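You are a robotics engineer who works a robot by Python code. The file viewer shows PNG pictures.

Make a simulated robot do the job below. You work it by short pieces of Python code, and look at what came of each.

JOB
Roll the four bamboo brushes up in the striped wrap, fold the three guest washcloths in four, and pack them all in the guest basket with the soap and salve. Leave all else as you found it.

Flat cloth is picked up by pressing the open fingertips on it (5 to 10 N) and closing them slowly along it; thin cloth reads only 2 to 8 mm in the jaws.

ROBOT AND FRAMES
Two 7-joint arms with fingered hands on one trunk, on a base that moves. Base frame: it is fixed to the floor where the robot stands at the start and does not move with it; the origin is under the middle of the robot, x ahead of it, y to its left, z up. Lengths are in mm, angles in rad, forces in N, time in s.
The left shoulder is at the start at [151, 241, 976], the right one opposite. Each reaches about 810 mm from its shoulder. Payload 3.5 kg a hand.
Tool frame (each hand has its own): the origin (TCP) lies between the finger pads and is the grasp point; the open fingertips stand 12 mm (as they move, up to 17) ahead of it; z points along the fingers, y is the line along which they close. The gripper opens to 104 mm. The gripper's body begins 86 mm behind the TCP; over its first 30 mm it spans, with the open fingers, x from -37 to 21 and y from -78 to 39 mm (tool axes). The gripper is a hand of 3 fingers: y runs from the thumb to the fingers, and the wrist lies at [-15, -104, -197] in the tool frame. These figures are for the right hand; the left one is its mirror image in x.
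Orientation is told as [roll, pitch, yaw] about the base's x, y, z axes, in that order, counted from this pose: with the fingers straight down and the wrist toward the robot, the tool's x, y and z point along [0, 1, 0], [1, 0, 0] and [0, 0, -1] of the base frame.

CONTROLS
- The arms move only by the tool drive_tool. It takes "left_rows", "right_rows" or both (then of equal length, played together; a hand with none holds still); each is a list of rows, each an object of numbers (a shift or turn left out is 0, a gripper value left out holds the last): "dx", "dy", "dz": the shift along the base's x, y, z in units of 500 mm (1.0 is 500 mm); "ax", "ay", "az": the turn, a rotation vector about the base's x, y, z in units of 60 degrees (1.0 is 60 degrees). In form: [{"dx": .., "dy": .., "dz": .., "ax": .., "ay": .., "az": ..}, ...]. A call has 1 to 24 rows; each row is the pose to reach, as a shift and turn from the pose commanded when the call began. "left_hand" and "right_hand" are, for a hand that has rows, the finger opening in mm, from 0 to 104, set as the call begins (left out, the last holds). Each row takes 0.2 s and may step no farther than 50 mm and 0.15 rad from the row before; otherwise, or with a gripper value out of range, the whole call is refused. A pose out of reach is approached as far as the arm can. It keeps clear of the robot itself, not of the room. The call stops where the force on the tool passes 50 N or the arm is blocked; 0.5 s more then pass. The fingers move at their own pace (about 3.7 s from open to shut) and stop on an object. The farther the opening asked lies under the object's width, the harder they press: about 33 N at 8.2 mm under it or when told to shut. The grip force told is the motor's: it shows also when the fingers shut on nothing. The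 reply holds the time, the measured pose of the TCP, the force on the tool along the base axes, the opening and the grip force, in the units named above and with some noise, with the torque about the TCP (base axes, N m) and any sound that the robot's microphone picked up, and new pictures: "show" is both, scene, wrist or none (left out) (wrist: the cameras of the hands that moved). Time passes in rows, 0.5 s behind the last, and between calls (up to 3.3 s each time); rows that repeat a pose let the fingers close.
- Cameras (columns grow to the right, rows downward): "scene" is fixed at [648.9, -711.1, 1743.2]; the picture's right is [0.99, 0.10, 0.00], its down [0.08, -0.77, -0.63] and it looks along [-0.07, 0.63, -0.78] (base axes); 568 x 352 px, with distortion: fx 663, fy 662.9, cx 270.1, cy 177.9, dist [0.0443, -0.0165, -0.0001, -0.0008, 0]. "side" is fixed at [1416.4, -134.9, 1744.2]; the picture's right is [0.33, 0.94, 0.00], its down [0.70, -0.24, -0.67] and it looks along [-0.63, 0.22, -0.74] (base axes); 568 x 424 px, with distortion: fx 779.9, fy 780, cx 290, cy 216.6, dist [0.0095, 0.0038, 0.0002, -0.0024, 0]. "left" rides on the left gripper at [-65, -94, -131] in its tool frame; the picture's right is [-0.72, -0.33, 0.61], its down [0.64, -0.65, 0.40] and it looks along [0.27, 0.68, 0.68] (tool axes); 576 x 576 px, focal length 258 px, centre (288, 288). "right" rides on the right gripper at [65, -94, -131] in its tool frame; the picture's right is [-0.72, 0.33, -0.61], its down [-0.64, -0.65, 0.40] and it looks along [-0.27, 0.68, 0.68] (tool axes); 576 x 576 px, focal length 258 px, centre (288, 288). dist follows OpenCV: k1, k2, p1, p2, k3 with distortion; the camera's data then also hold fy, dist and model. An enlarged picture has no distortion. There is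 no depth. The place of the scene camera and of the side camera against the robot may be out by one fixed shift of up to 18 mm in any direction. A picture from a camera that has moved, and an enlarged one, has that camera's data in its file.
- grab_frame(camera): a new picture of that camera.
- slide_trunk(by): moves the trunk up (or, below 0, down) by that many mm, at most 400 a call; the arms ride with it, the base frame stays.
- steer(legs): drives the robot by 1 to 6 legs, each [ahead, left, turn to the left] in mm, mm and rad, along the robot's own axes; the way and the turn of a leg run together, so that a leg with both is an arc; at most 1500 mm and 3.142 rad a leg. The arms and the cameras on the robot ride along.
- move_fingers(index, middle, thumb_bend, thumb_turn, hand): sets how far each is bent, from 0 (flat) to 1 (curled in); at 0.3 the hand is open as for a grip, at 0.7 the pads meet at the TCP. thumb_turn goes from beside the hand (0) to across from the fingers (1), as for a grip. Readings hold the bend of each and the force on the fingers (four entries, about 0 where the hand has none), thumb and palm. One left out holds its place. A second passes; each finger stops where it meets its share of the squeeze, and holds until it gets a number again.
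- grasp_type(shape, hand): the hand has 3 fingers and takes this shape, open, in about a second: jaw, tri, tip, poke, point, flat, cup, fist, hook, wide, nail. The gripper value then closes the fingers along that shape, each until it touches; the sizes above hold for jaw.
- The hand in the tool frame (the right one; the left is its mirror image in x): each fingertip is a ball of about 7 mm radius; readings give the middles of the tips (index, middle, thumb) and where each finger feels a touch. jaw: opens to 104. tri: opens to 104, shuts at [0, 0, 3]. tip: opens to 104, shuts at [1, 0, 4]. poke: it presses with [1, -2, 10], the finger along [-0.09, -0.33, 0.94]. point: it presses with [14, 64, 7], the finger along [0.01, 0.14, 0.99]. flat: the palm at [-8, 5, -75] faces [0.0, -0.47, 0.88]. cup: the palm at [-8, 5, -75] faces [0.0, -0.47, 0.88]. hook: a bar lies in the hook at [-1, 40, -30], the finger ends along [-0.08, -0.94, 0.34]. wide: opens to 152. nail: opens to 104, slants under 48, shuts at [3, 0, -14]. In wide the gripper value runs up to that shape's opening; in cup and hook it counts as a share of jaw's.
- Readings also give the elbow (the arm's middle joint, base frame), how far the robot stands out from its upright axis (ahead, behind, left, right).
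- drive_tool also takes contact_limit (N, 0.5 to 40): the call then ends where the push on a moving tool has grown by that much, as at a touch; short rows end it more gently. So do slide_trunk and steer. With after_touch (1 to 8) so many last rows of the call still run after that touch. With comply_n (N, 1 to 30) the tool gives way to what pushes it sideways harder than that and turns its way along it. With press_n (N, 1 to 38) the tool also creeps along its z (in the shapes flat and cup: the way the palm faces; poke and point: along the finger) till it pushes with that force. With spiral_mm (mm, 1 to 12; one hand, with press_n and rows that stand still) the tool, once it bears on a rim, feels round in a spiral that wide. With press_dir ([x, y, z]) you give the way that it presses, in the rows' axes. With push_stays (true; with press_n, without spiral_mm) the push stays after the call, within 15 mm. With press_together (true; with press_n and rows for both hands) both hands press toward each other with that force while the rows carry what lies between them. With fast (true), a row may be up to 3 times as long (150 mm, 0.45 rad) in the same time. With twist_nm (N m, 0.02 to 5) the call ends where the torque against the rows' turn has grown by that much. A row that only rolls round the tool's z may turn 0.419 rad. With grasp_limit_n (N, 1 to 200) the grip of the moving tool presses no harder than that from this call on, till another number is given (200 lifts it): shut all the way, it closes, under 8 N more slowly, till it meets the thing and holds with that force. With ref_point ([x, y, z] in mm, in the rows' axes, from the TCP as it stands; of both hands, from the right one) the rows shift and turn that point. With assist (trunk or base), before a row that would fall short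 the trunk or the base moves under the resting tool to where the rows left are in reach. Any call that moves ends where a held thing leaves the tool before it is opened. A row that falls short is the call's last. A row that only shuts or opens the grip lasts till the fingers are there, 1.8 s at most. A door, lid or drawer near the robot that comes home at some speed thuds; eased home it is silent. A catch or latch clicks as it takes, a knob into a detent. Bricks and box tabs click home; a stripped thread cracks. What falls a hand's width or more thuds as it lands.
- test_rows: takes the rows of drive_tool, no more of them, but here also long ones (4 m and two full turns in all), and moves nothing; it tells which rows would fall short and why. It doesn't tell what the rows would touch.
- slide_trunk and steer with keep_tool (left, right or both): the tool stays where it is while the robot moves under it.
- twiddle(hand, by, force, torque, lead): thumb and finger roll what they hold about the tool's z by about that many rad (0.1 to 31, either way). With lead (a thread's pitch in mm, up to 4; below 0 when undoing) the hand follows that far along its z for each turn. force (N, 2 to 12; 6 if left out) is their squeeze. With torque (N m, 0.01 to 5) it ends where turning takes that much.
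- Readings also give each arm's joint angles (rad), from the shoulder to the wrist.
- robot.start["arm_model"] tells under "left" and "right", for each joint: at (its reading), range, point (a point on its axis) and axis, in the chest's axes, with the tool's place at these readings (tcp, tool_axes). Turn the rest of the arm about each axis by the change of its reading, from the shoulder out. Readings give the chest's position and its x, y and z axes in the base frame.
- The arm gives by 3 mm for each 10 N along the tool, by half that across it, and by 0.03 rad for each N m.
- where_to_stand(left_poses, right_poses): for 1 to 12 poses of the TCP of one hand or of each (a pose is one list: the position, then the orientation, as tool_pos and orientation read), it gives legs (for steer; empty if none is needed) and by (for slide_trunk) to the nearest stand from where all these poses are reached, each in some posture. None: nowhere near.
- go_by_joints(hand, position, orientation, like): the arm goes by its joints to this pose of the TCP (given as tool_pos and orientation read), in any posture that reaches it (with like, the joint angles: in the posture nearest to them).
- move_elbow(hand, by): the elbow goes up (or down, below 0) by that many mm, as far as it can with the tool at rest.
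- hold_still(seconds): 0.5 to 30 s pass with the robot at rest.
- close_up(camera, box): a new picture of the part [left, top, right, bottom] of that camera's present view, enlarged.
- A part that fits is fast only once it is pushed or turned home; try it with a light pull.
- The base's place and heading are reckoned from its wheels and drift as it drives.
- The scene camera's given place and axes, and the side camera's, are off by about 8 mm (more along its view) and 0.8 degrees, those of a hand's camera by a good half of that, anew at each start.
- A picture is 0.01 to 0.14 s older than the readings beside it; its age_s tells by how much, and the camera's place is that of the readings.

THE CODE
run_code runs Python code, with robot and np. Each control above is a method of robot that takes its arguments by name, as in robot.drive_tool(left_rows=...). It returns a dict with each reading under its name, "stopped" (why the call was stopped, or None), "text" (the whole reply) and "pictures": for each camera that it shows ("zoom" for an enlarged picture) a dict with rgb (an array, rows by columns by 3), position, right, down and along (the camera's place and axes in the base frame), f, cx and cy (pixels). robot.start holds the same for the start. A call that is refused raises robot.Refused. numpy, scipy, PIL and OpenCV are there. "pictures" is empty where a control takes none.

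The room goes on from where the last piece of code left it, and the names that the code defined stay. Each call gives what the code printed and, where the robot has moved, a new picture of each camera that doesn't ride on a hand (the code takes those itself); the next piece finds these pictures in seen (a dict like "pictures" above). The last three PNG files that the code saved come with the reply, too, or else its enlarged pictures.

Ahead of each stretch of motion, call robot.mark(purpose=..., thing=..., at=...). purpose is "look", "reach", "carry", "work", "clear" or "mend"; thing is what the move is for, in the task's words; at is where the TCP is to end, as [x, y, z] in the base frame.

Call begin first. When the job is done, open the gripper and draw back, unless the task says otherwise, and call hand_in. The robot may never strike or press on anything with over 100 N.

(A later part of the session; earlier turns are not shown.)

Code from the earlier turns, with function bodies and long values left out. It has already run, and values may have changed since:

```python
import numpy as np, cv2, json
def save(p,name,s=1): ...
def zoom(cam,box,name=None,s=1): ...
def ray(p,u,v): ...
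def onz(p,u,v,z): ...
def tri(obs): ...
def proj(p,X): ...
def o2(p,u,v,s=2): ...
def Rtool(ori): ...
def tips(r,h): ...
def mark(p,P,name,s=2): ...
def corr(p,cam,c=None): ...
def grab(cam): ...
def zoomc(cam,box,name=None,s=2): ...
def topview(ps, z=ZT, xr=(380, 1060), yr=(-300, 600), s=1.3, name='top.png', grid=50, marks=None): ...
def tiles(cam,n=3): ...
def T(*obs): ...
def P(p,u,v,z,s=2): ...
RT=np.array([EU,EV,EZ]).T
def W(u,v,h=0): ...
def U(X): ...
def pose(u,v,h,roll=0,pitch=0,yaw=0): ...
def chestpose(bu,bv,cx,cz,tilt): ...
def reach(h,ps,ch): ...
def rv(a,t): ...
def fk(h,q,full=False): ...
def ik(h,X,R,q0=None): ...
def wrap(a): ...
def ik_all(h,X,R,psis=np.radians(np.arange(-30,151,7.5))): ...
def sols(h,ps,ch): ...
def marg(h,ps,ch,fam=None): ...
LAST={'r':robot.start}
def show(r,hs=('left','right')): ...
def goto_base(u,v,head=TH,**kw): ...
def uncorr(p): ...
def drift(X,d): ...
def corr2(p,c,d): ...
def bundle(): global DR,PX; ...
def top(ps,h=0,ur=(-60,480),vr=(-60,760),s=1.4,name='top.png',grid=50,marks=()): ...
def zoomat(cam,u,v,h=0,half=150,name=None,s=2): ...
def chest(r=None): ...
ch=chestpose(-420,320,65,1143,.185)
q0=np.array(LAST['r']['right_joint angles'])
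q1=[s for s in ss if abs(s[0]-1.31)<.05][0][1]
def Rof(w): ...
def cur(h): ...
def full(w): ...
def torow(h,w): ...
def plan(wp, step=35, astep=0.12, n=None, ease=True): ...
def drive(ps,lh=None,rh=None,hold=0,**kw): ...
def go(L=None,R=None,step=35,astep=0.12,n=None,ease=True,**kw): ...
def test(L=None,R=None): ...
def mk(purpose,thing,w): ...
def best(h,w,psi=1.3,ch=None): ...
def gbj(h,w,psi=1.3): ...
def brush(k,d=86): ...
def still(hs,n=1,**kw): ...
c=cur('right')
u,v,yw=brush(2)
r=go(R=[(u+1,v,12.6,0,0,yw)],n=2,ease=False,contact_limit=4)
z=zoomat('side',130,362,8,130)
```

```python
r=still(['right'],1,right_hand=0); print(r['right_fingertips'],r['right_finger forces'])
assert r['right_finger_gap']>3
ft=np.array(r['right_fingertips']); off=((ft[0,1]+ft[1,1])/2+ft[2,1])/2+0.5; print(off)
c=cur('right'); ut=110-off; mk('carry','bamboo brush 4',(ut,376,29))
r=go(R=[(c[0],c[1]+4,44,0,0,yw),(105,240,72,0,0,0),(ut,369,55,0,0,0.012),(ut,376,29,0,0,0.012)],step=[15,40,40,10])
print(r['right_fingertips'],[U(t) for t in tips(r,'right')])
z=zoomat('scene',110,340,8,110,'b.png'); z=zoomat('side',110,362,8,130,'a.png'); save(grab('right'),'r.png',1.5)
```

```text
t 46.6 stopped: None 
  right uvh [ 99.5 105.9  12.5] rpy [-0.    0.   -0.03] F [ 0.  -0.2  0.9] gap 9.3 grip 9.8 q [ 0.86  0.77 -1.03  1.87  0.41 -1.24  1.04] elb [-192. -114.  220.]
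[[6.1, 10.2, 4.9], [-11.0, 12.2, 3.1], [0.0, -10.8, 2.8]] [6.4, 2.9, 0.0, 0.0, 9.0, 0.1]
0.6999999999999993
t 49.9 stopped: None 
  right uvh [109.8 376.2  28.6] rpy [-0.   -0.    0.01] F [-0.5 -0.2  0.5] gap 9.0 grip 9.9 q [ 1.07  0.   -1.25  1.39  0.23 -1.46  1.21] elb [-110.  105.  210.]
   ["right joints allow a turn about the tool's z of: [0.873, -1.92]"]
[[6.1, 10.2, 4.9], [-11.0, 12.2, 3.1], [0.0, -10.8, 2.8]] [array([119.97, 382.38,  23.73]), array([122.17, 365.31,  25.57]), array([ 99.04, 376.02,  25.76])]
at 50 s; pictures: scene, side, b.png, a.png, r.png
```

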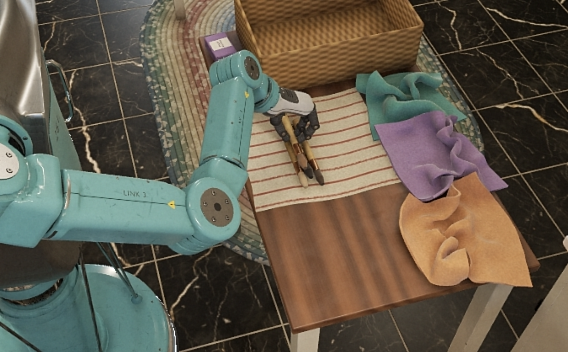

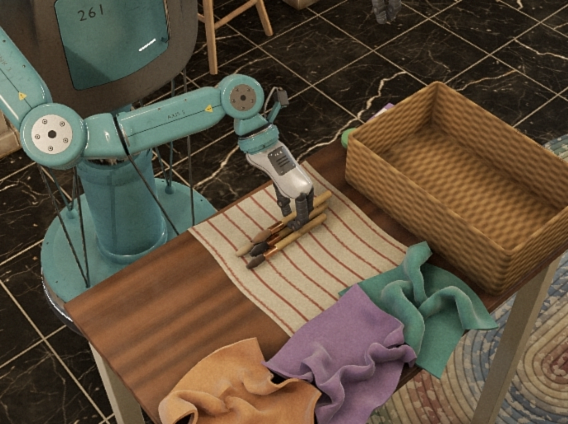

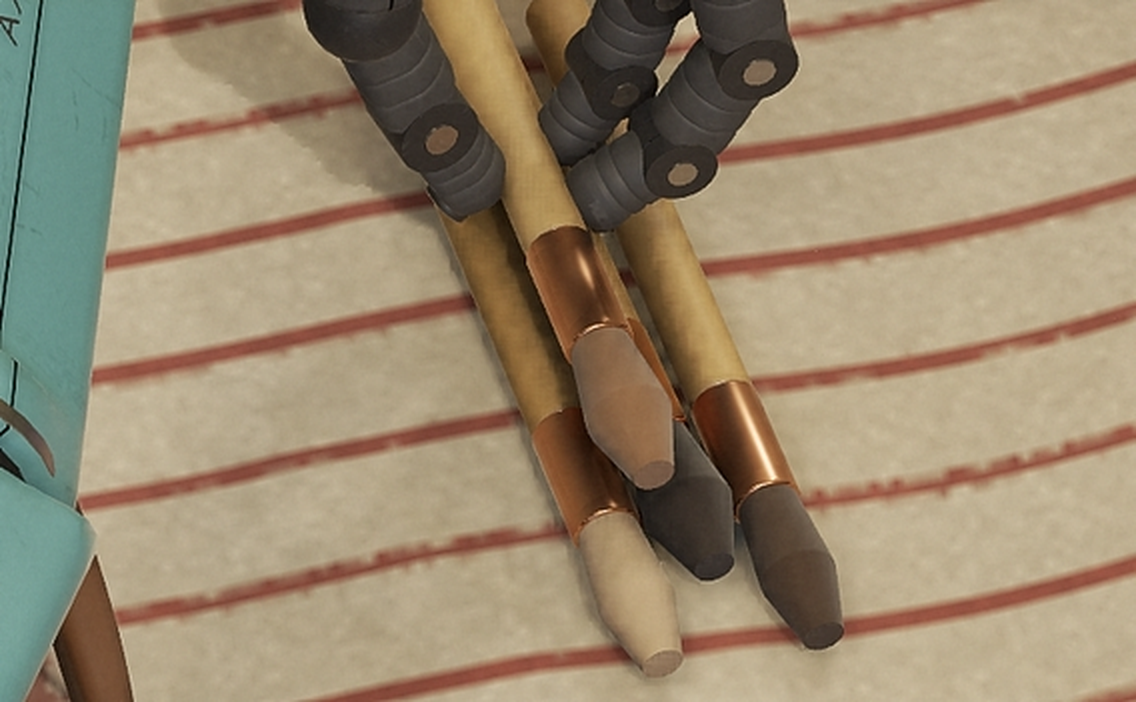

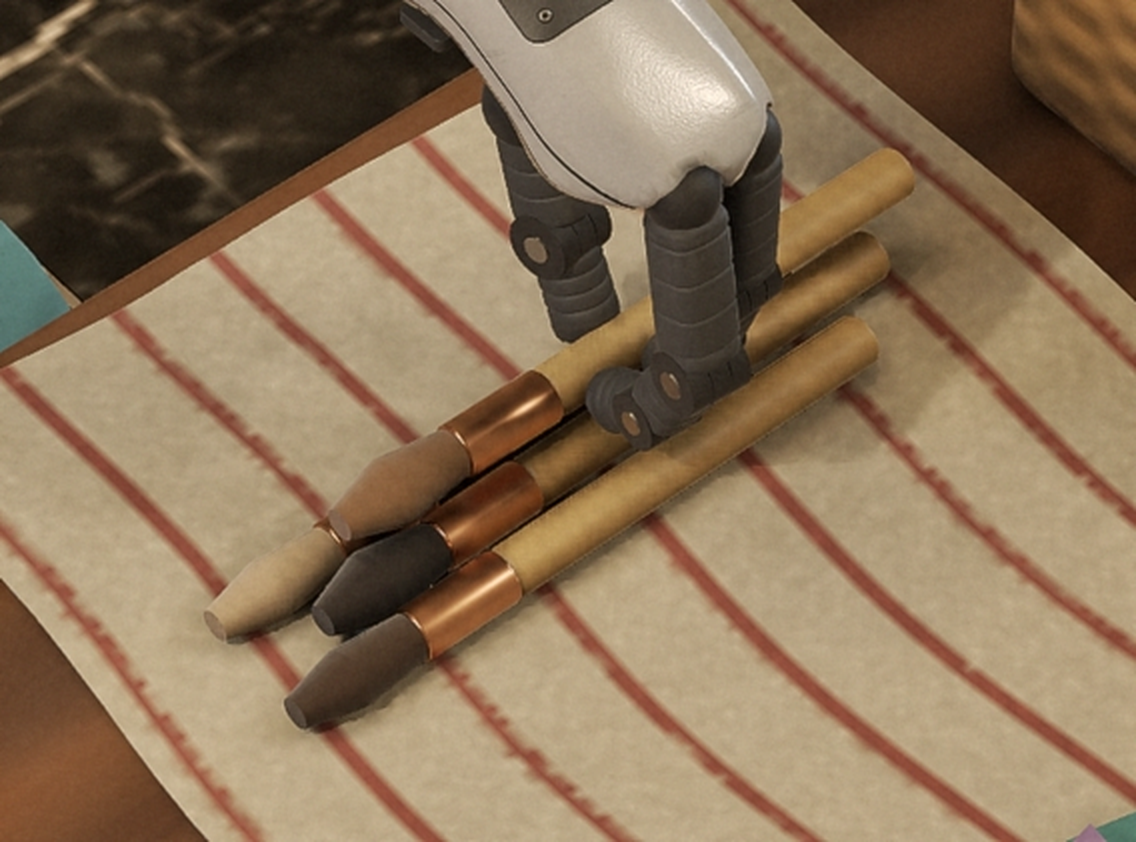

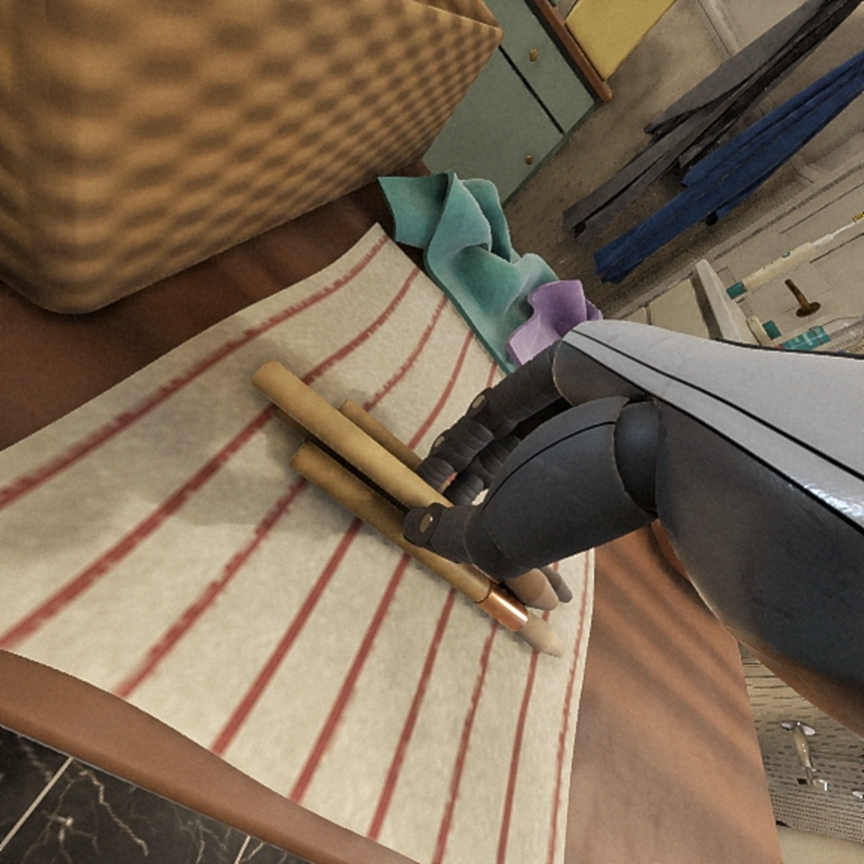

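```python
c=cur('right'); mk('clear','bamboo brush 4',(c[0],c[1],60))
r=drive({'right':[c+[0,0,-.5,0,0,0],c+[0,0,0,0,0,0],c+[0,0,1,0,0,0]]},rh=24)
mk('reach','striped wrap',(10,266,40))
r=go(R=[(c[0]-3,c[1]-3,60),(50,310,75,0,-.4,0),(10,266,40,0,-.7,0)],step=[15,35,30],rh=55)
mk('reach','striped wrap',(-15,480,120))
print(best('left',full((-15,480,120,0,-.6,0)))[1])
q0=np.array(LAST['r']['left_joint angles']); q1=best('left',full((-15,480,120,0,-.6,0)))[1][1]; ch=chest()
for t in np.linspace(0,1,7):
    x,R_=fk('left',q0+(q1-q0)*t); print(U(ch[1]@x+ch[0]).round(),(RT.T@ch[1]@R_[:,2]))
z=zoomat('side',130,362,8,140,'a.png'); _=top([z],h=9,ur=(0,250),vr=(220,510),s=3,name='c.png')
```

```text
t 51.5 stopped: None 
  right uvh [109.6 376.2  29.9] rpy [ 0.   -0.    0.01] F [-0.6 -0.3  0.3] gap 22.1 grip 0.0 q [ 1.07  0.   -1.25  1.4   0.23 -1.46  1.21] elb [-109.  105.  210.]
   ["right joints allow a turn about the tool's z of: [0.873, -1.92]"]
t 53.9 stopped: None 
  right uvh [  8.9 265.8  40. ] rpy [ 0.  -0.7  0. ] F [ 0.9 -0.   0.1] gap 53.1 grip 0.0 q [ 0.83  0.45 -1.72  2.04 -0.76 -1.67  1.66] elb [-180.  -26.  165.]
   ["right joints allow a turn about the tool's z of: [1.396, -2.269]"]
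Traceback (most recent call last):
  File "code32", line 7, in <module>
    print(best('left',full((-15,480,120,0,-.6,0)))[1])
          ~~~~^^^^^^^^^^^^^^^^^^^^^^^^^^^^^^^^^^^^
  File "code22", line 7, in best
    s=min(ss,key=lambda s:abs(s[0]-psi)-2*min(s[2],0.3)); return ps,s
ValueError: min() iterable argument is empty
at 54 s; pictures: scene, side
```

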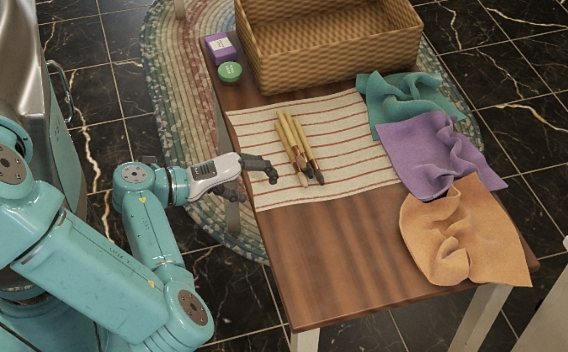

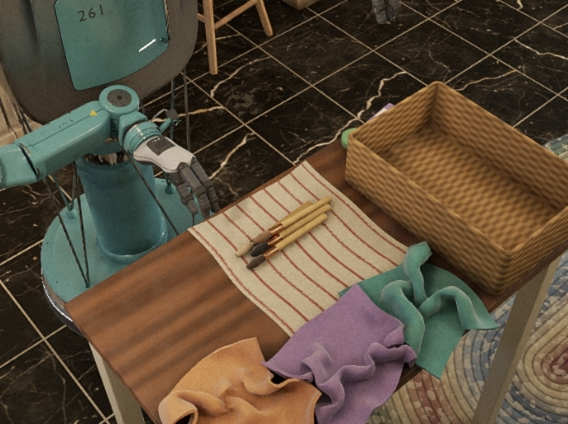

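```python
def mg(h,w,ch=None):
    try:
        ps,s=best(h,full(w),1.3,ch); return round(float(s[2]),2),round(np.degrees(s[0])),s[1].round(2)
    except ValueError: return None
for w in [(30,480,120,0,-.3,0),(20,480,120,0,-.6,0),(10,463,40,0,-.7,0),(11,463,-10,0,-.7,0),(-26,463,-10,0,-.7,0),(-10,463,5,0,-.7,0),(-40,463,10,0,-.7,0),(-30,463,50,0,-.5,0),(0,463,70,0,-.2,0),(60,463,50,0,.4,0),(90,463,30,0,.7,0)]:
    print(w,mg('left',w),mg('right',(w[0],268)+w[2:]))
z=zoomat('side',130,362,8,140,'a.png'); _=top([z],h=9,ur=(0,250),vr=(220,510),s=3,name='c.png')
```

```text
(30, 480, 120, 0, -0.3, 0) (0.09, 75, array([ 1.02,  0.85, -1.3 ,  2.43,  0.09, -1.57,  1.39])) (0.2, 75, array([ 1.19,  0.44, -1.49,  2.24,  0.09, -1.81,  1.52]))
(20, 480, 120, 0, -0.6, 0) (0.06, 75, array([ 0.85,  0.87, -1.44,  2.46, -0.48, -1.54,  1.49])) (0.16, 75, array([ 1.09,  0.44, -1.67,  2.27, -0.4 , -1.85,  1.56]))
(10, 463, 40, 0, -0.7, 0) (0.34, 75, array([ 0.74,  0.77, -1.62,  2.18, -0.83, -1.49,  1.71])) (0.27, 75, array([ 0.94,  0.42, -1.83,  2.03, -0.69, -1.74,  1.73]))
(11, 463, -10, 0, -0.7, 0) (0.52, 75, array([ 0.67,  0.72, -1.62,  1.99, -0.91, -1.41,  1.82])) (0.35, 75, array([ 0.86,  0.39, -1.84,  1.85, -0.75, -1.65,  1.84]))
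(-26, 463, -10, 0, -0.7, 0) (0.46, 75, array([ 0.66,  0.73, -1.72,  2.05, -0.96, -1.52,  1.84])) (0.31, 68, array([ 0.76,  0.41, -1.83,  1.91, -0.85, -1.7 ,  1.78]))
(-10, 463, 5, 0, -0.7, 0) (0.43, 75, array([ 0.68,  0.74, -1.67,  2.09, -0.92, -1.49,  1.8 ])) (0.26, 75, array([ 0.89,  0.39, -1.9 ,  1.94, -0.75, -1.75,  1.82]))
(-40, 463, 10, 0, -0.7, 0) (0.36, 75, array([ 0.69,  0.75, -1.78,  2.15, -0.96, -1.59,  1.8 ])) (0.31, 60, array([ 0.68,  0.43, -1.75,  2.  , -0.92, -1.7 ,  1.67]))
(-30, 463, 50, 0, -0.5, 0) (0.13, 75, array([ 0.81,  0.8 , -1.66,  2.38, -0.58, -1.61,  1.62])) (0.13, 75, array([ 1.01,  0.41, -1.84,  2.22, -0.44, -1.87,  1.7 ]))
(0, 463, 70, 0, -0.2, 0) (0.13, 75, array([ 0.97,  0.79, -1.41,  2.38,  0.06, -1.59,  1.46])) (0.23, 75, array([ 1.13,  0.45, -1.57,  2.22,  0.1 , -1.77,  1.59]))
(60, 463, 50, 0, 0.4, 0) (0.51, 75, array([ 1.24,  0.61, -1.28,  1.75,  0.94, -1.5 ,  1.07])) (0.47, 75, array([ 1.29,  0.35, -1.36,  1.61,  0.91, -1.54,  1.2 ]))
(90, 463, 30, 0, 0.7, 0) (0.47, 75, array([ 1.32,  0.39, -1.31,  1.18,  1.21, -1.54,  0.75])) (0.48, 75, array([ 1.36,  0.14, -1.35,  1.  ,  1.2 , -1.53,  0.84]))
at 54 s; pictures: a.png, c.png
```

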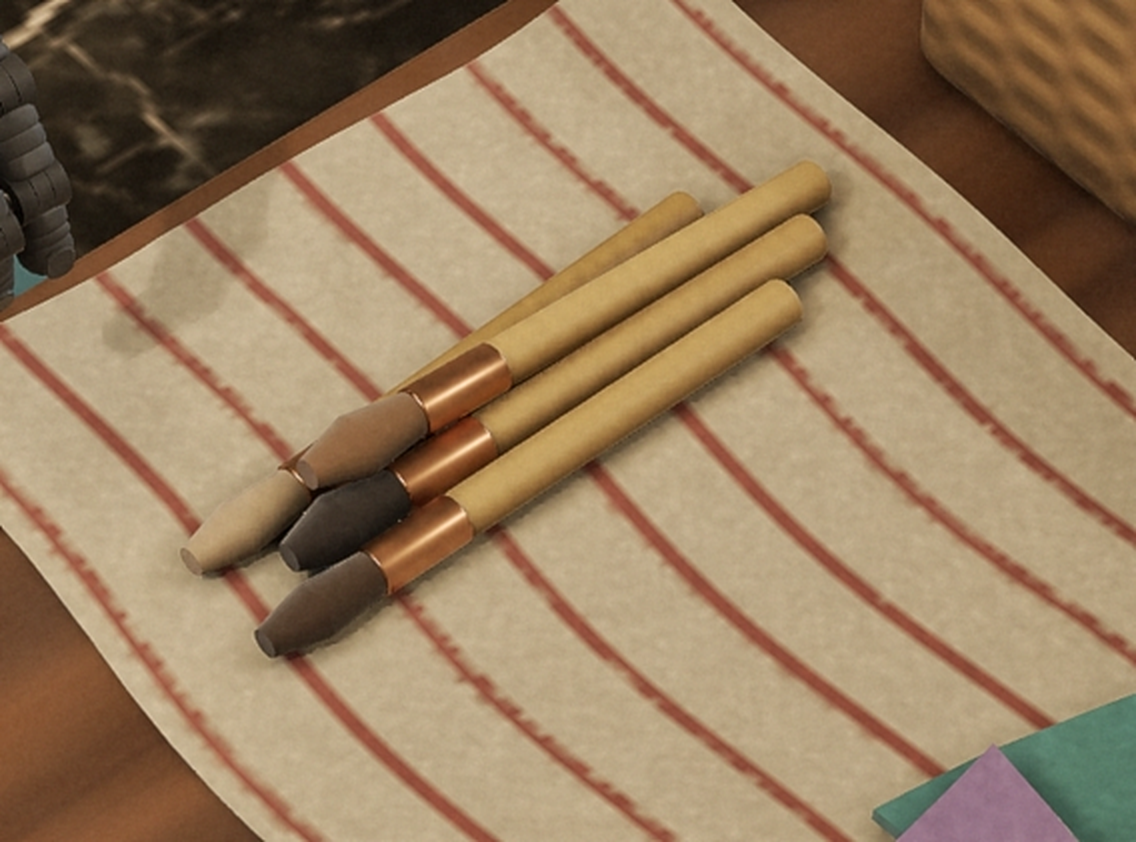

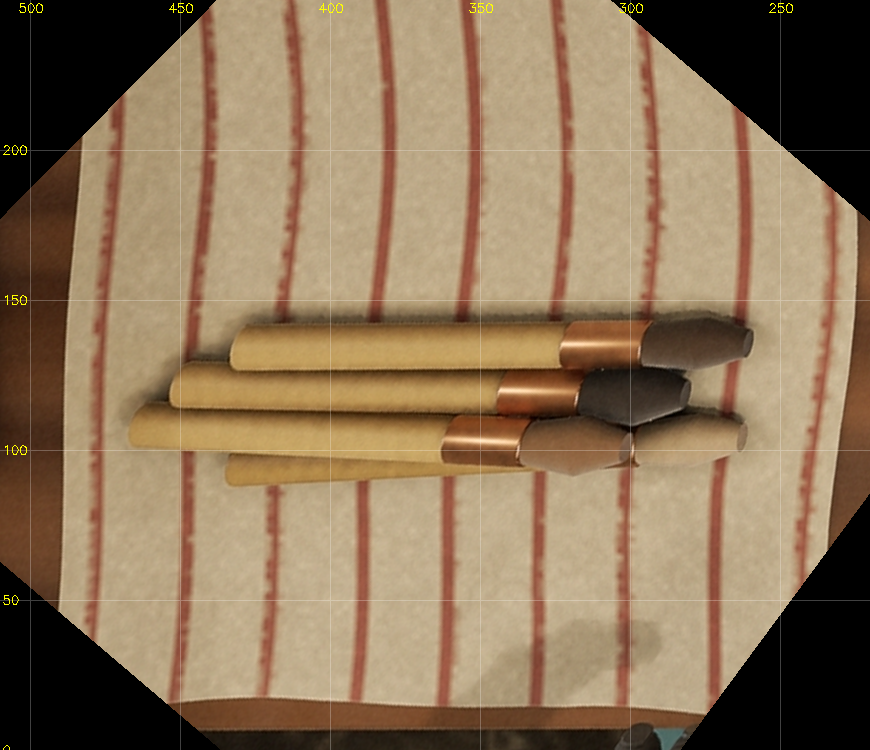

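```python
wl=(15,463,100,0,-.6,0); print(mg('left',wl))
q0=np.array(LAST['r']['left_joint angles']); q1=best('left',full(wl))[1][1]; ch=chest()
for t in np.linspace(0,1,9):
    x,R_=fk('left',q0+(q1-q0)*t); print(U(ch[1]@x+ch[0]).round(),(RT.T@ch[1]@R_[:,2]),(RT.T@ch[1]@R_[:,1]))
```

```text
(0.12, 75, array([ 0.87,  0.8 , -1.54,  2.4 , -0.53, -1.58,  1.54]))
[ 66. 540. 352.] [ 0.  0. -1.] [ 1. -0.  0.]
[ 67. 672. 328.] [ 0.05  0.1  -0.99] [0.97 0.21 0.07]
[ 45. 764. 278.] [ 0.03  0.17 -0.98] [0.93 0.36 0.1 ]
[ 19. 807. 211.] [ 0.01  0.21 -0.98] [0.9  0.43 0.1 ]
[  5. 801. 142.] [ 0.01  0.24 -0.97] [0.89 0.43 0.11]
[  6. 752.  88.] [ 0.06  0.25 -0.97] [0.92 0.37 0.16]
[ 16. 670.  60.] [ 0.19  0.23 -0.96] [0.93 0.26 0.25]
[ 24. 569.  65.] [ 0.37  0.15 -0.92] [0.91 0.12 0.39]
[ 15. 463. 100.] [ 0.56 -0.   -0.83] [ 0.83 -0.    0.56]
at 54 s; pictures: none, as the robot has not moved
```

```python
for wl,psi in [((60,480,200,0,-.2,0),1.6),((60,480,200,0,-.2,0),2.1),((80,470,170,0,-.3,0),2.0),((50,470,170,0,0,0),2.0)]:
    try: s=best('left',full(wl),psi)[1]
    except ValueError: print(wl,'no'); continue
    q1=s[1]; print(wl,round(s[2],2),np.degrees(s[0]),q1)
    print('   ',[U(ch[1]@fk('left',q0+(q1-q0)*t)[0]+ch[0]).round().tolist() for t in np.linspace(0,1,9)])
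```

```text
(60, 480, 200, 0, -0.2, 0) 0.16 90.0 [ 1.64  0.86 -1.53  2.36  0.64 -1.52  1.5 ]
    [[66.0, 540.0, 352.0], [58.0, 654.0, 359.0], [35.0, 727.0, 332.0], [20.0, 751.0, 284.0], [20.0, 731.0, 235.0], [32.0, 678.0, 199.0], [47.0, 609.0, 184.0], [57.0, 538.0, 186.0], [60.0, 480.0, 200.0]]
(60, 480, 200, 0, -0.2, 0) 0.16 119.99999999999999 [ 2.28  0.71 -2.23  2.36  0.72 -1.21  1.9 ]
    [[66.0, 540.0, 352.0], [57.0, 667.0, 365.0], [35.0, 734.0, 332.0], [29.0, 732.0, 276.0], [41.0, 674.0, 230.0], [53.0, 590.0, 207.0], [54.0, 512.0, 198.0], [51.0, 471.0, 194.0], [60.0, 480.0, 200.0]]
(80, 470, 170, 0, -0.3, 0) 0.21 112.5 [ 2.    0.72 -2.1   2.31  0.47 -1.33  1.89]
    [[66.0, 540.0, 352.0], [60.0, 671.0, 358.0], [37.0, 748.0, 320.0], [28.0, 758.0, 258.0], [37.0, 713.0, 201.0], [55.0, 636.0, 167.0], [67.0, 555.0, 155.0], [72.0, 495.0, 158.0], [80.0, 470.0, 170.0]]
(50, 470, 170, 0, 0, 0) 0.27 112.5 [ 2.1   0.73 -2.06  2.24  0.93 -1.22  1.69]
    [[66.0, 540.0, 352.0], [59.0, 662.0, 364.0], [37.0, 730.0, 332.0], [29.0, 734.0, 277.0], [38.0, 683.0, 226.0], [48.0, 602.0, 196.0], [49.0, 523.0, 181.0], [44.0, 473.0, 172.0], [50.0, 470.0, 170.0]]
at 54 s; pictures: none, as the robot has not moved
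```

```python
mk('reach','striped wrap',(11,463,20))
r=gbj('left',(60,480,200,0,-.2,0),1.6)
test(L=[(30,468,100,0,-.55,0),(11,463,10,0,-.7,0),(11,463,-10,0,-.7,0),(-28,463,-10,0,-.7,0),(-10,463,5,0,-.7,0),(-30,463,50,0,-.5,0),(20,463,70,0,0,0),(90,463,30,0,.7,0)],
     R=[(10,268,30,0,-.7,0),(11,268,10,0,-.7,0),(11,268,-10,0,-.7,0),(-28,268,-10,0,-.7,0),(-10,268,5,0,-.7,0),(-30,268,50,0,-.5,0),(20,268,70,0,0,0),(90,268,30,0,.7,0)])
save(grab('left'),'l.png',1.5); save(grab('right'),'r.png',1.5)
```

```text
t 57.8 stopped: None 
  left uvh [ 60.4 479.9 200.1] rpy [ 0.  -0.2  0. ] F [ 0.2  1.5 -0.5] gap 103.7 grip 0.0 q [ 1.58  0.86 -1.47  2.35  0.62 -1.55  1.47] elb [-133.  770.  359.]
every row is in reach
left fingertips at the last pose, as now bent (base frame): [[579.0, 238.0, 735.0], [573.0, 254.0, 734.0], [494.0, 211.0, 811.0]]
right fingertips at the last pose, as now bent (base frame): [[630.0, 61.0, 749.0], [636.0, 45.0, 750.0], [583.0, 36.0, 795.0]]
at 58 s; pictures: scene, side, l.png, r.png
```

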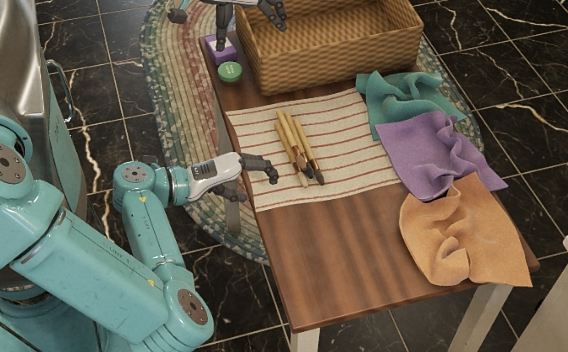

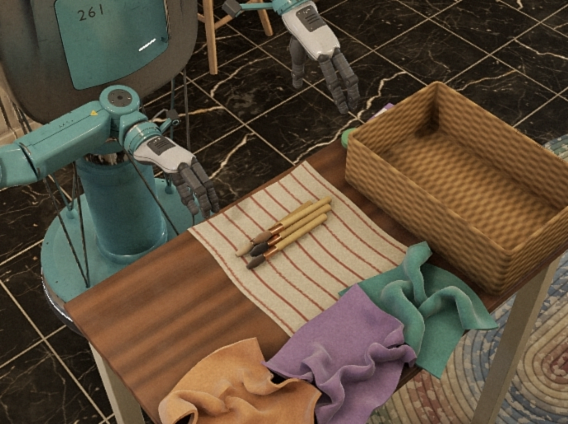

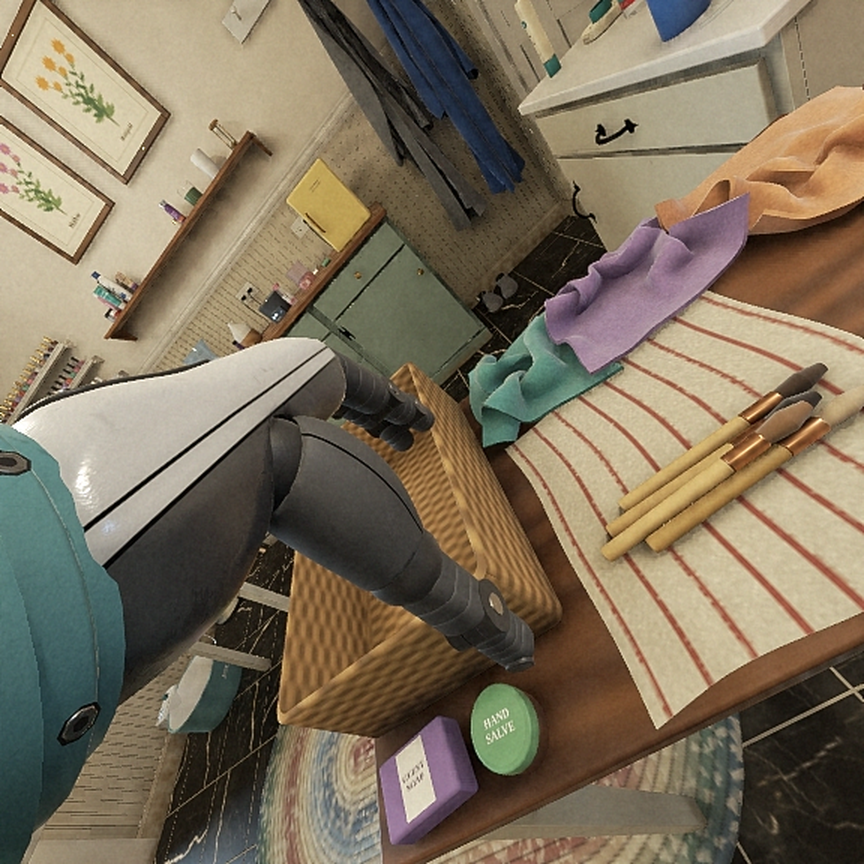

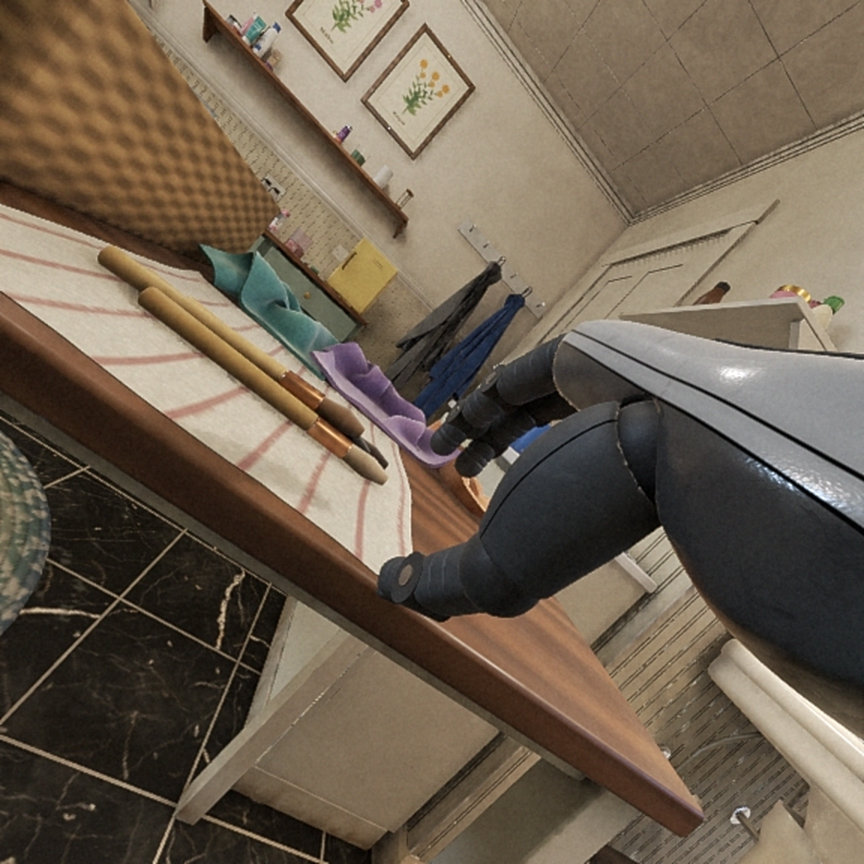

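```python
r=go(L=[(28,468,95,0,-.55,0),(10,463,30,0,-.7,0),(10,463,-3,0,-.7,0)],R=[(10,267,34,0,-.7,0),(10,268,20,0,-.7,0),(10,268,-3,0,-.7,0)],step=[28,25,12],lh=55,rh=55)
for h in ('left','right'): print([U(t).round(1) for t in tips(r,h)],r[h+'_fingertips'])
mk('work','striped wrap',(-28,268,-10))
r=still(['left','right'],4,press_n=4,press_dir=[0,0,-1])
for h in ('left','right'): print([U(t).round(1) for t in tips(r,h)],r[h+'_finger forces'])
z=zoomat('scene',30,330,0,170,'a.png')
```

```text
t 60.5 stopped: None 
  left uvh [  9.6 462.9  -3.4] rpy [-0.  -0.7 -0. ] F [ 0.6  2.8 -1.8] gap 54.4 grip 0.1 q [ 0.97  0.67 -1.98  2.02 -0.77 -1.61  1.98] elb [-177.  727.  209.]
  right uvh [ 10.  268.1  -3.6] rpy [ 0.  -0.7  0. ] F [ 0.4 -0.9  0.9] gap 53.1 grip 0.0 q [ 0.78  0.42 -1.74  1.88 -0.8  -1.6   1.76] elb [-192.  -17.  155.]
   ["left joints allow a turn about the tool's z of: [2.094, -2.269]", "right joints allow a turn about the tool's z of: [1.745, -2.269]"]
[array([ 38.9, 457.1,  14.8]), array([ 38.4, 474.4,  16.7]), array([-15.1, 462.3, -28.2])] [[-5.8, 34.2, 4.8], [11.5, 35.0, 3.0], [-0.7, -34.8, 3.2]]
[array([ 39.5, 273.7,  16.1]), array([ 39.2, 257. ,  15.5]), array([-15.5, 268.2, -28.2])] [[5.5, 35.2, 3.8], [-11.2, 34.6, 4.0], [0.1, -35.3, 2.5]]
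t 61.6 stopped: None 
  left uvh [  9.8 463.3 -11.8] rpy [-0.  -0.7 -0. ] F [ 0.8  3.2 -0.7] gap 54.4 grip 0.0 q [ 0.96  0.66 -1.98  1.98 -0.78 -1.6   2.  ] elb [-179.  724.  205.]
  right uvh [ 10.  268.1  -5.7] rpy [ 0.  -0.7  0. ] F [-0.4 -0.4  1. ] gap 53.1 grip 0.1 q [ 0.78  0.42 -1.74  1.87 -0.8  -1.6   1.77] elb [-192.  -17.  154.]
[array([ 39.1, 457.4,   6.5]), array([ 38.6, 474.7,   8.4]), array([-14.8, 462.6, -36.6])] [0.0, 0.1, 0.1, 0.1, 0.1, 0.0]
[array([ 39.5, 273.7,  14. ]), array([ 39.2, 257. ,  13.4]), array([-15.5, 268.2, -30.3])] [0.0, 0.0, 0.1, 0.1, 0.0, 0.0]
at 62 s; pictures: scene, side, a.png
```

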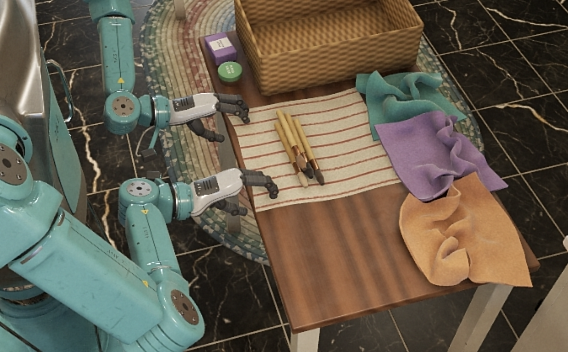

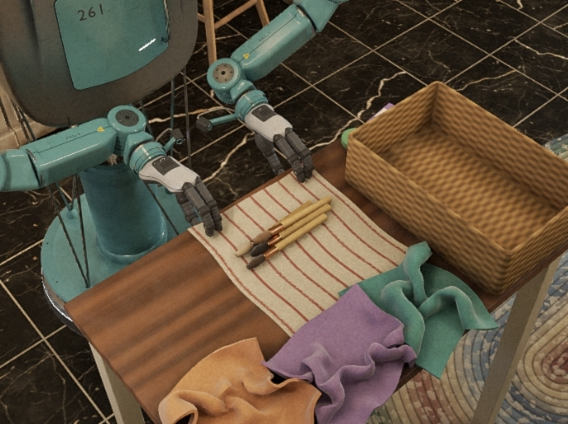

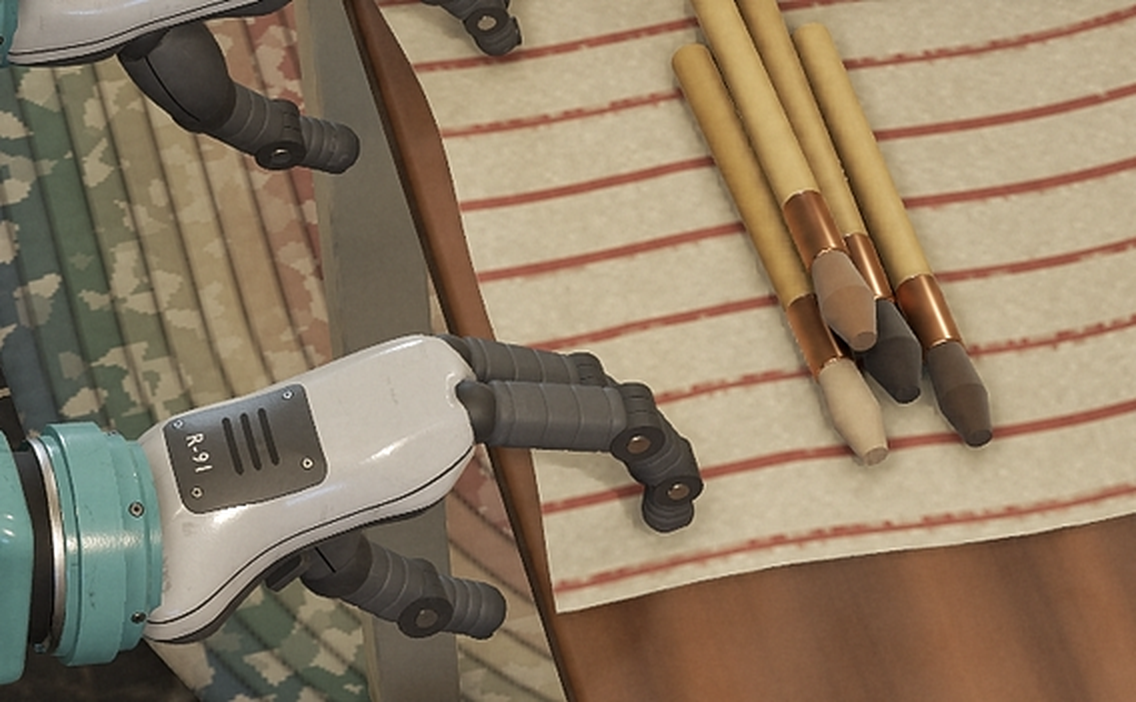

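```python
r=go(L=[(9.8,463,-13)],R=[(10,268,-12)],n=3,hold=2) if False else go(L=[(9.8,463,-13,0,-.7,0)],R=[(10,268,-12,0,-.7,0)],n=3,hold=2)
for h in ('left','right'): print([U(t).round(1) for t in tips(r,h)],r[h+'_finger forces'])
save(grab('left'),'l.png',1.5); save(grab('right'),'r.png',1.5)
```

```text
t 62.6 stopped: None 
  left uvh [  9.4 463.2 -12.3] rpy [ 0.  -0.7 -0. ] F [0.8 3.2 0.6] gap 55.4 grip 0.1 q [ 0.96  0.66 -1.98  1.98 -0.78 -1.6   2.  ] elb [-180.  725.  205.]
  right uvh [ 10.1 267.7 -11.7] rpy [-0.   -0.7  -0.01] F [ 0.1 -1.   1.4] gap 53.1 grip 0.1 q [ 0.77  0.4  -1.74  1.84 -0.82 -1.6   1.78] elb [-195.  -14.  151.]
   ["left joints allow a turn about the tool's z of: [2.094, -2.443]", "right joints allow a turn about the tool's z of: [1.745, -2.269]"]
[array([ 39.1, 456.7,   7.2]), array([ 38.1, 474.7,   8. ]), array([-15.9, 462.6, -37.5])] [0.0, 0.0, 0.0, 0.0, 0.0, 0.0]
[array([ 39.4, 273. ,   8.2]), array([ 38.9, 256.3,   7.7]), array([-15.2, 267.9, -36.5])] [0.0, 0.0, 0.0, 0.0, 0.0, 0.0]
at 63 s; pictures: scene, side, l.png, r.png
```

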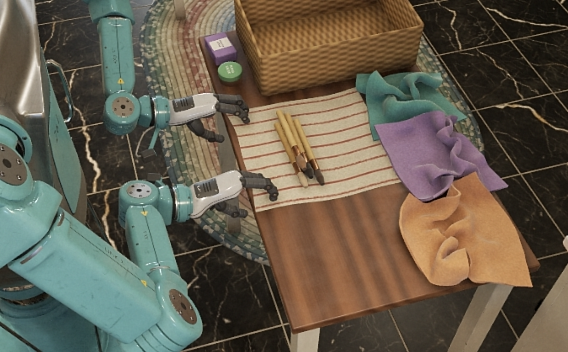

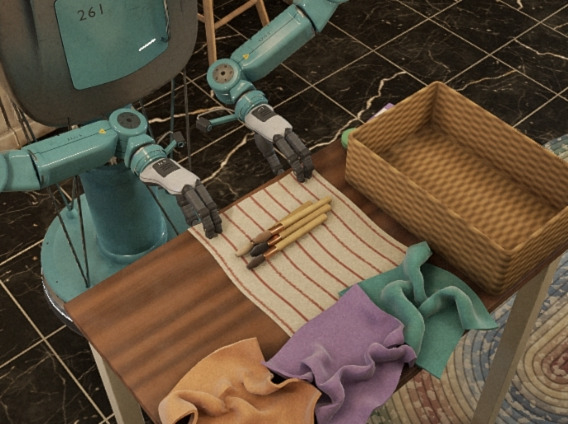

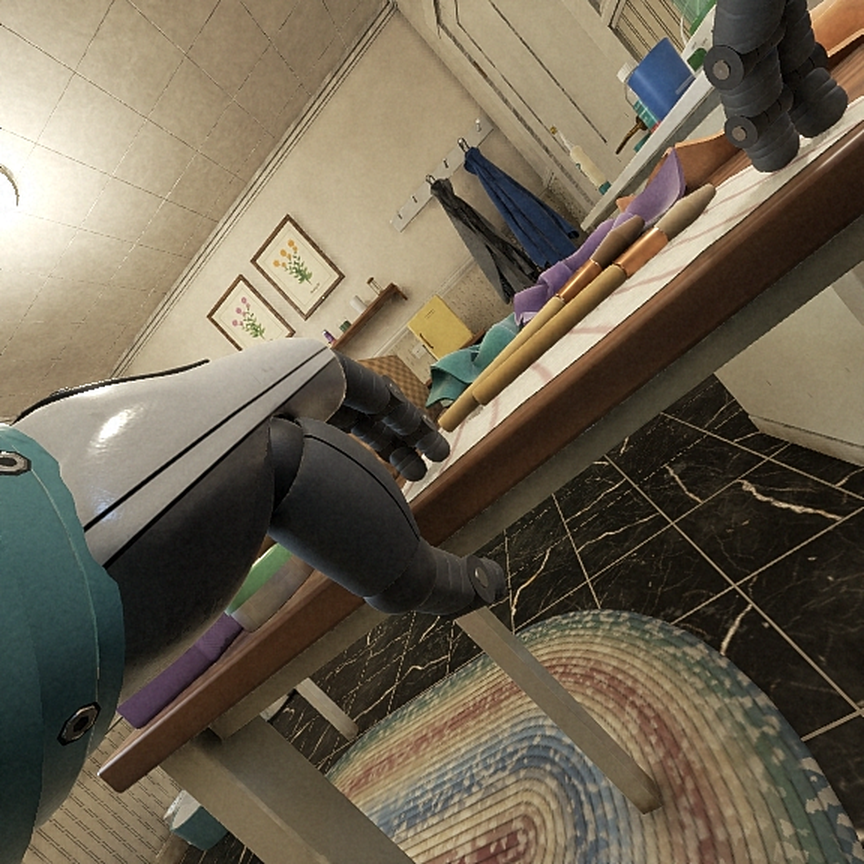

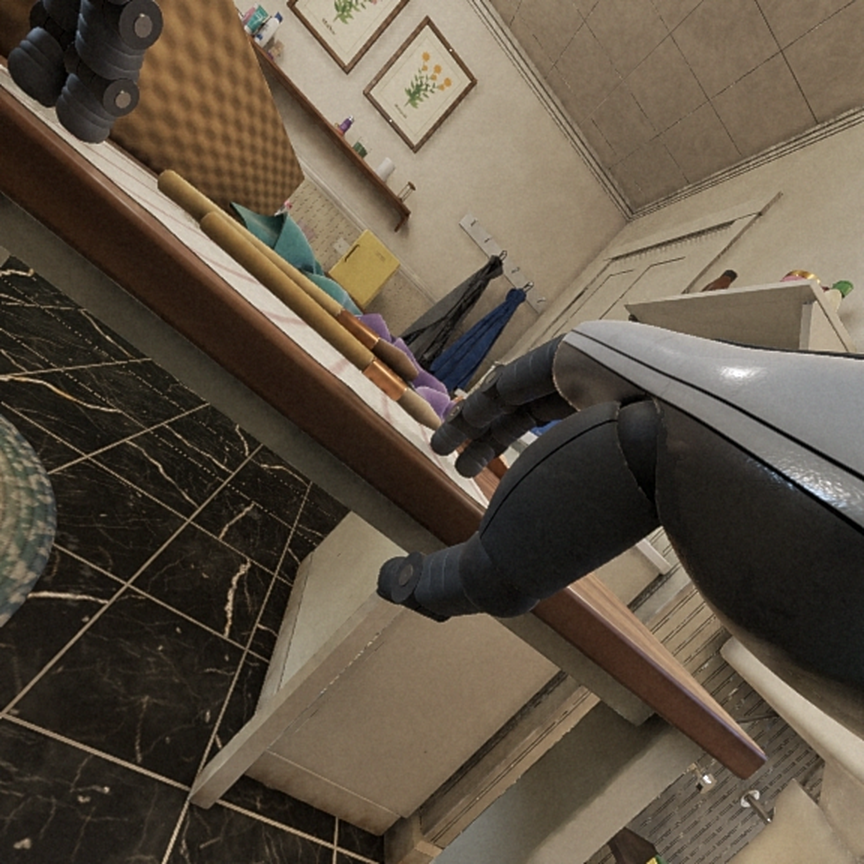

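```python
cl,cr=cur('left'),cur('right')
du=[0,0,-3,-8,-14,-20,-26,-31,-34,-36]
r=drive({'left':[cl+[d,0,-1.2,0,0,0] for d in du],'right':[cr+[d,0,-2.6,0,0,0] for d in du]})
for h in ('left','right'): print([U(t).round(1) for t in tips(r,h)],r[h+'_finger forces'])
save(grab('left'),'l.png',1.5); save(grab('right'),'r.png',1.5); z=zoomat('scene',90,360,0,240,'a.png')
```

```text
t 65.1 stopped: None 
  left uvh [-26.  462.6 -12. ] rpy [ 0.  -0.7 -0. ] F [2.4 3.3 3. ] gap 55.0 grip 0.1 q [ 0.9   0.66 -2.02  2.04 -0.85 -1.68  1.98] elb [-191.  726.  195.]
  right uvh [-25.8 268.  -12.3] rpy [-0.   -0.71 -0.01] F [ 1.4 -0.3  5.3] gap 55.0 grip 0.1 q [ 0.72  0.4  -1.79  1.89 -0.89 -1.68  1.77] elb [-208.  -14.  142.]
   ["left joints allow a turn about the tool's z of: [5.236, -2.443]", "right joints allow a turn about the tool's z of: [1.571, -5.411]"]
[array([  2.3, 455.7,   7.5]), array([  2.6, 474. ,   8.4]), array([-51.2, 461.9, -37.4])] [0.1, 0.0, 0.0, 0.0, 0.1, 0.0]
[array([  1.9, 273.5,   7.4]), array([  2.9, 256.6,   7.3]), array([-52.4, 268.5, -37.2])] [0.2, 0.0, 0.1, 0.0, 0.0, 0.0]
at 66 s; pictures: scene, side, l.png, r.png, a.png
```

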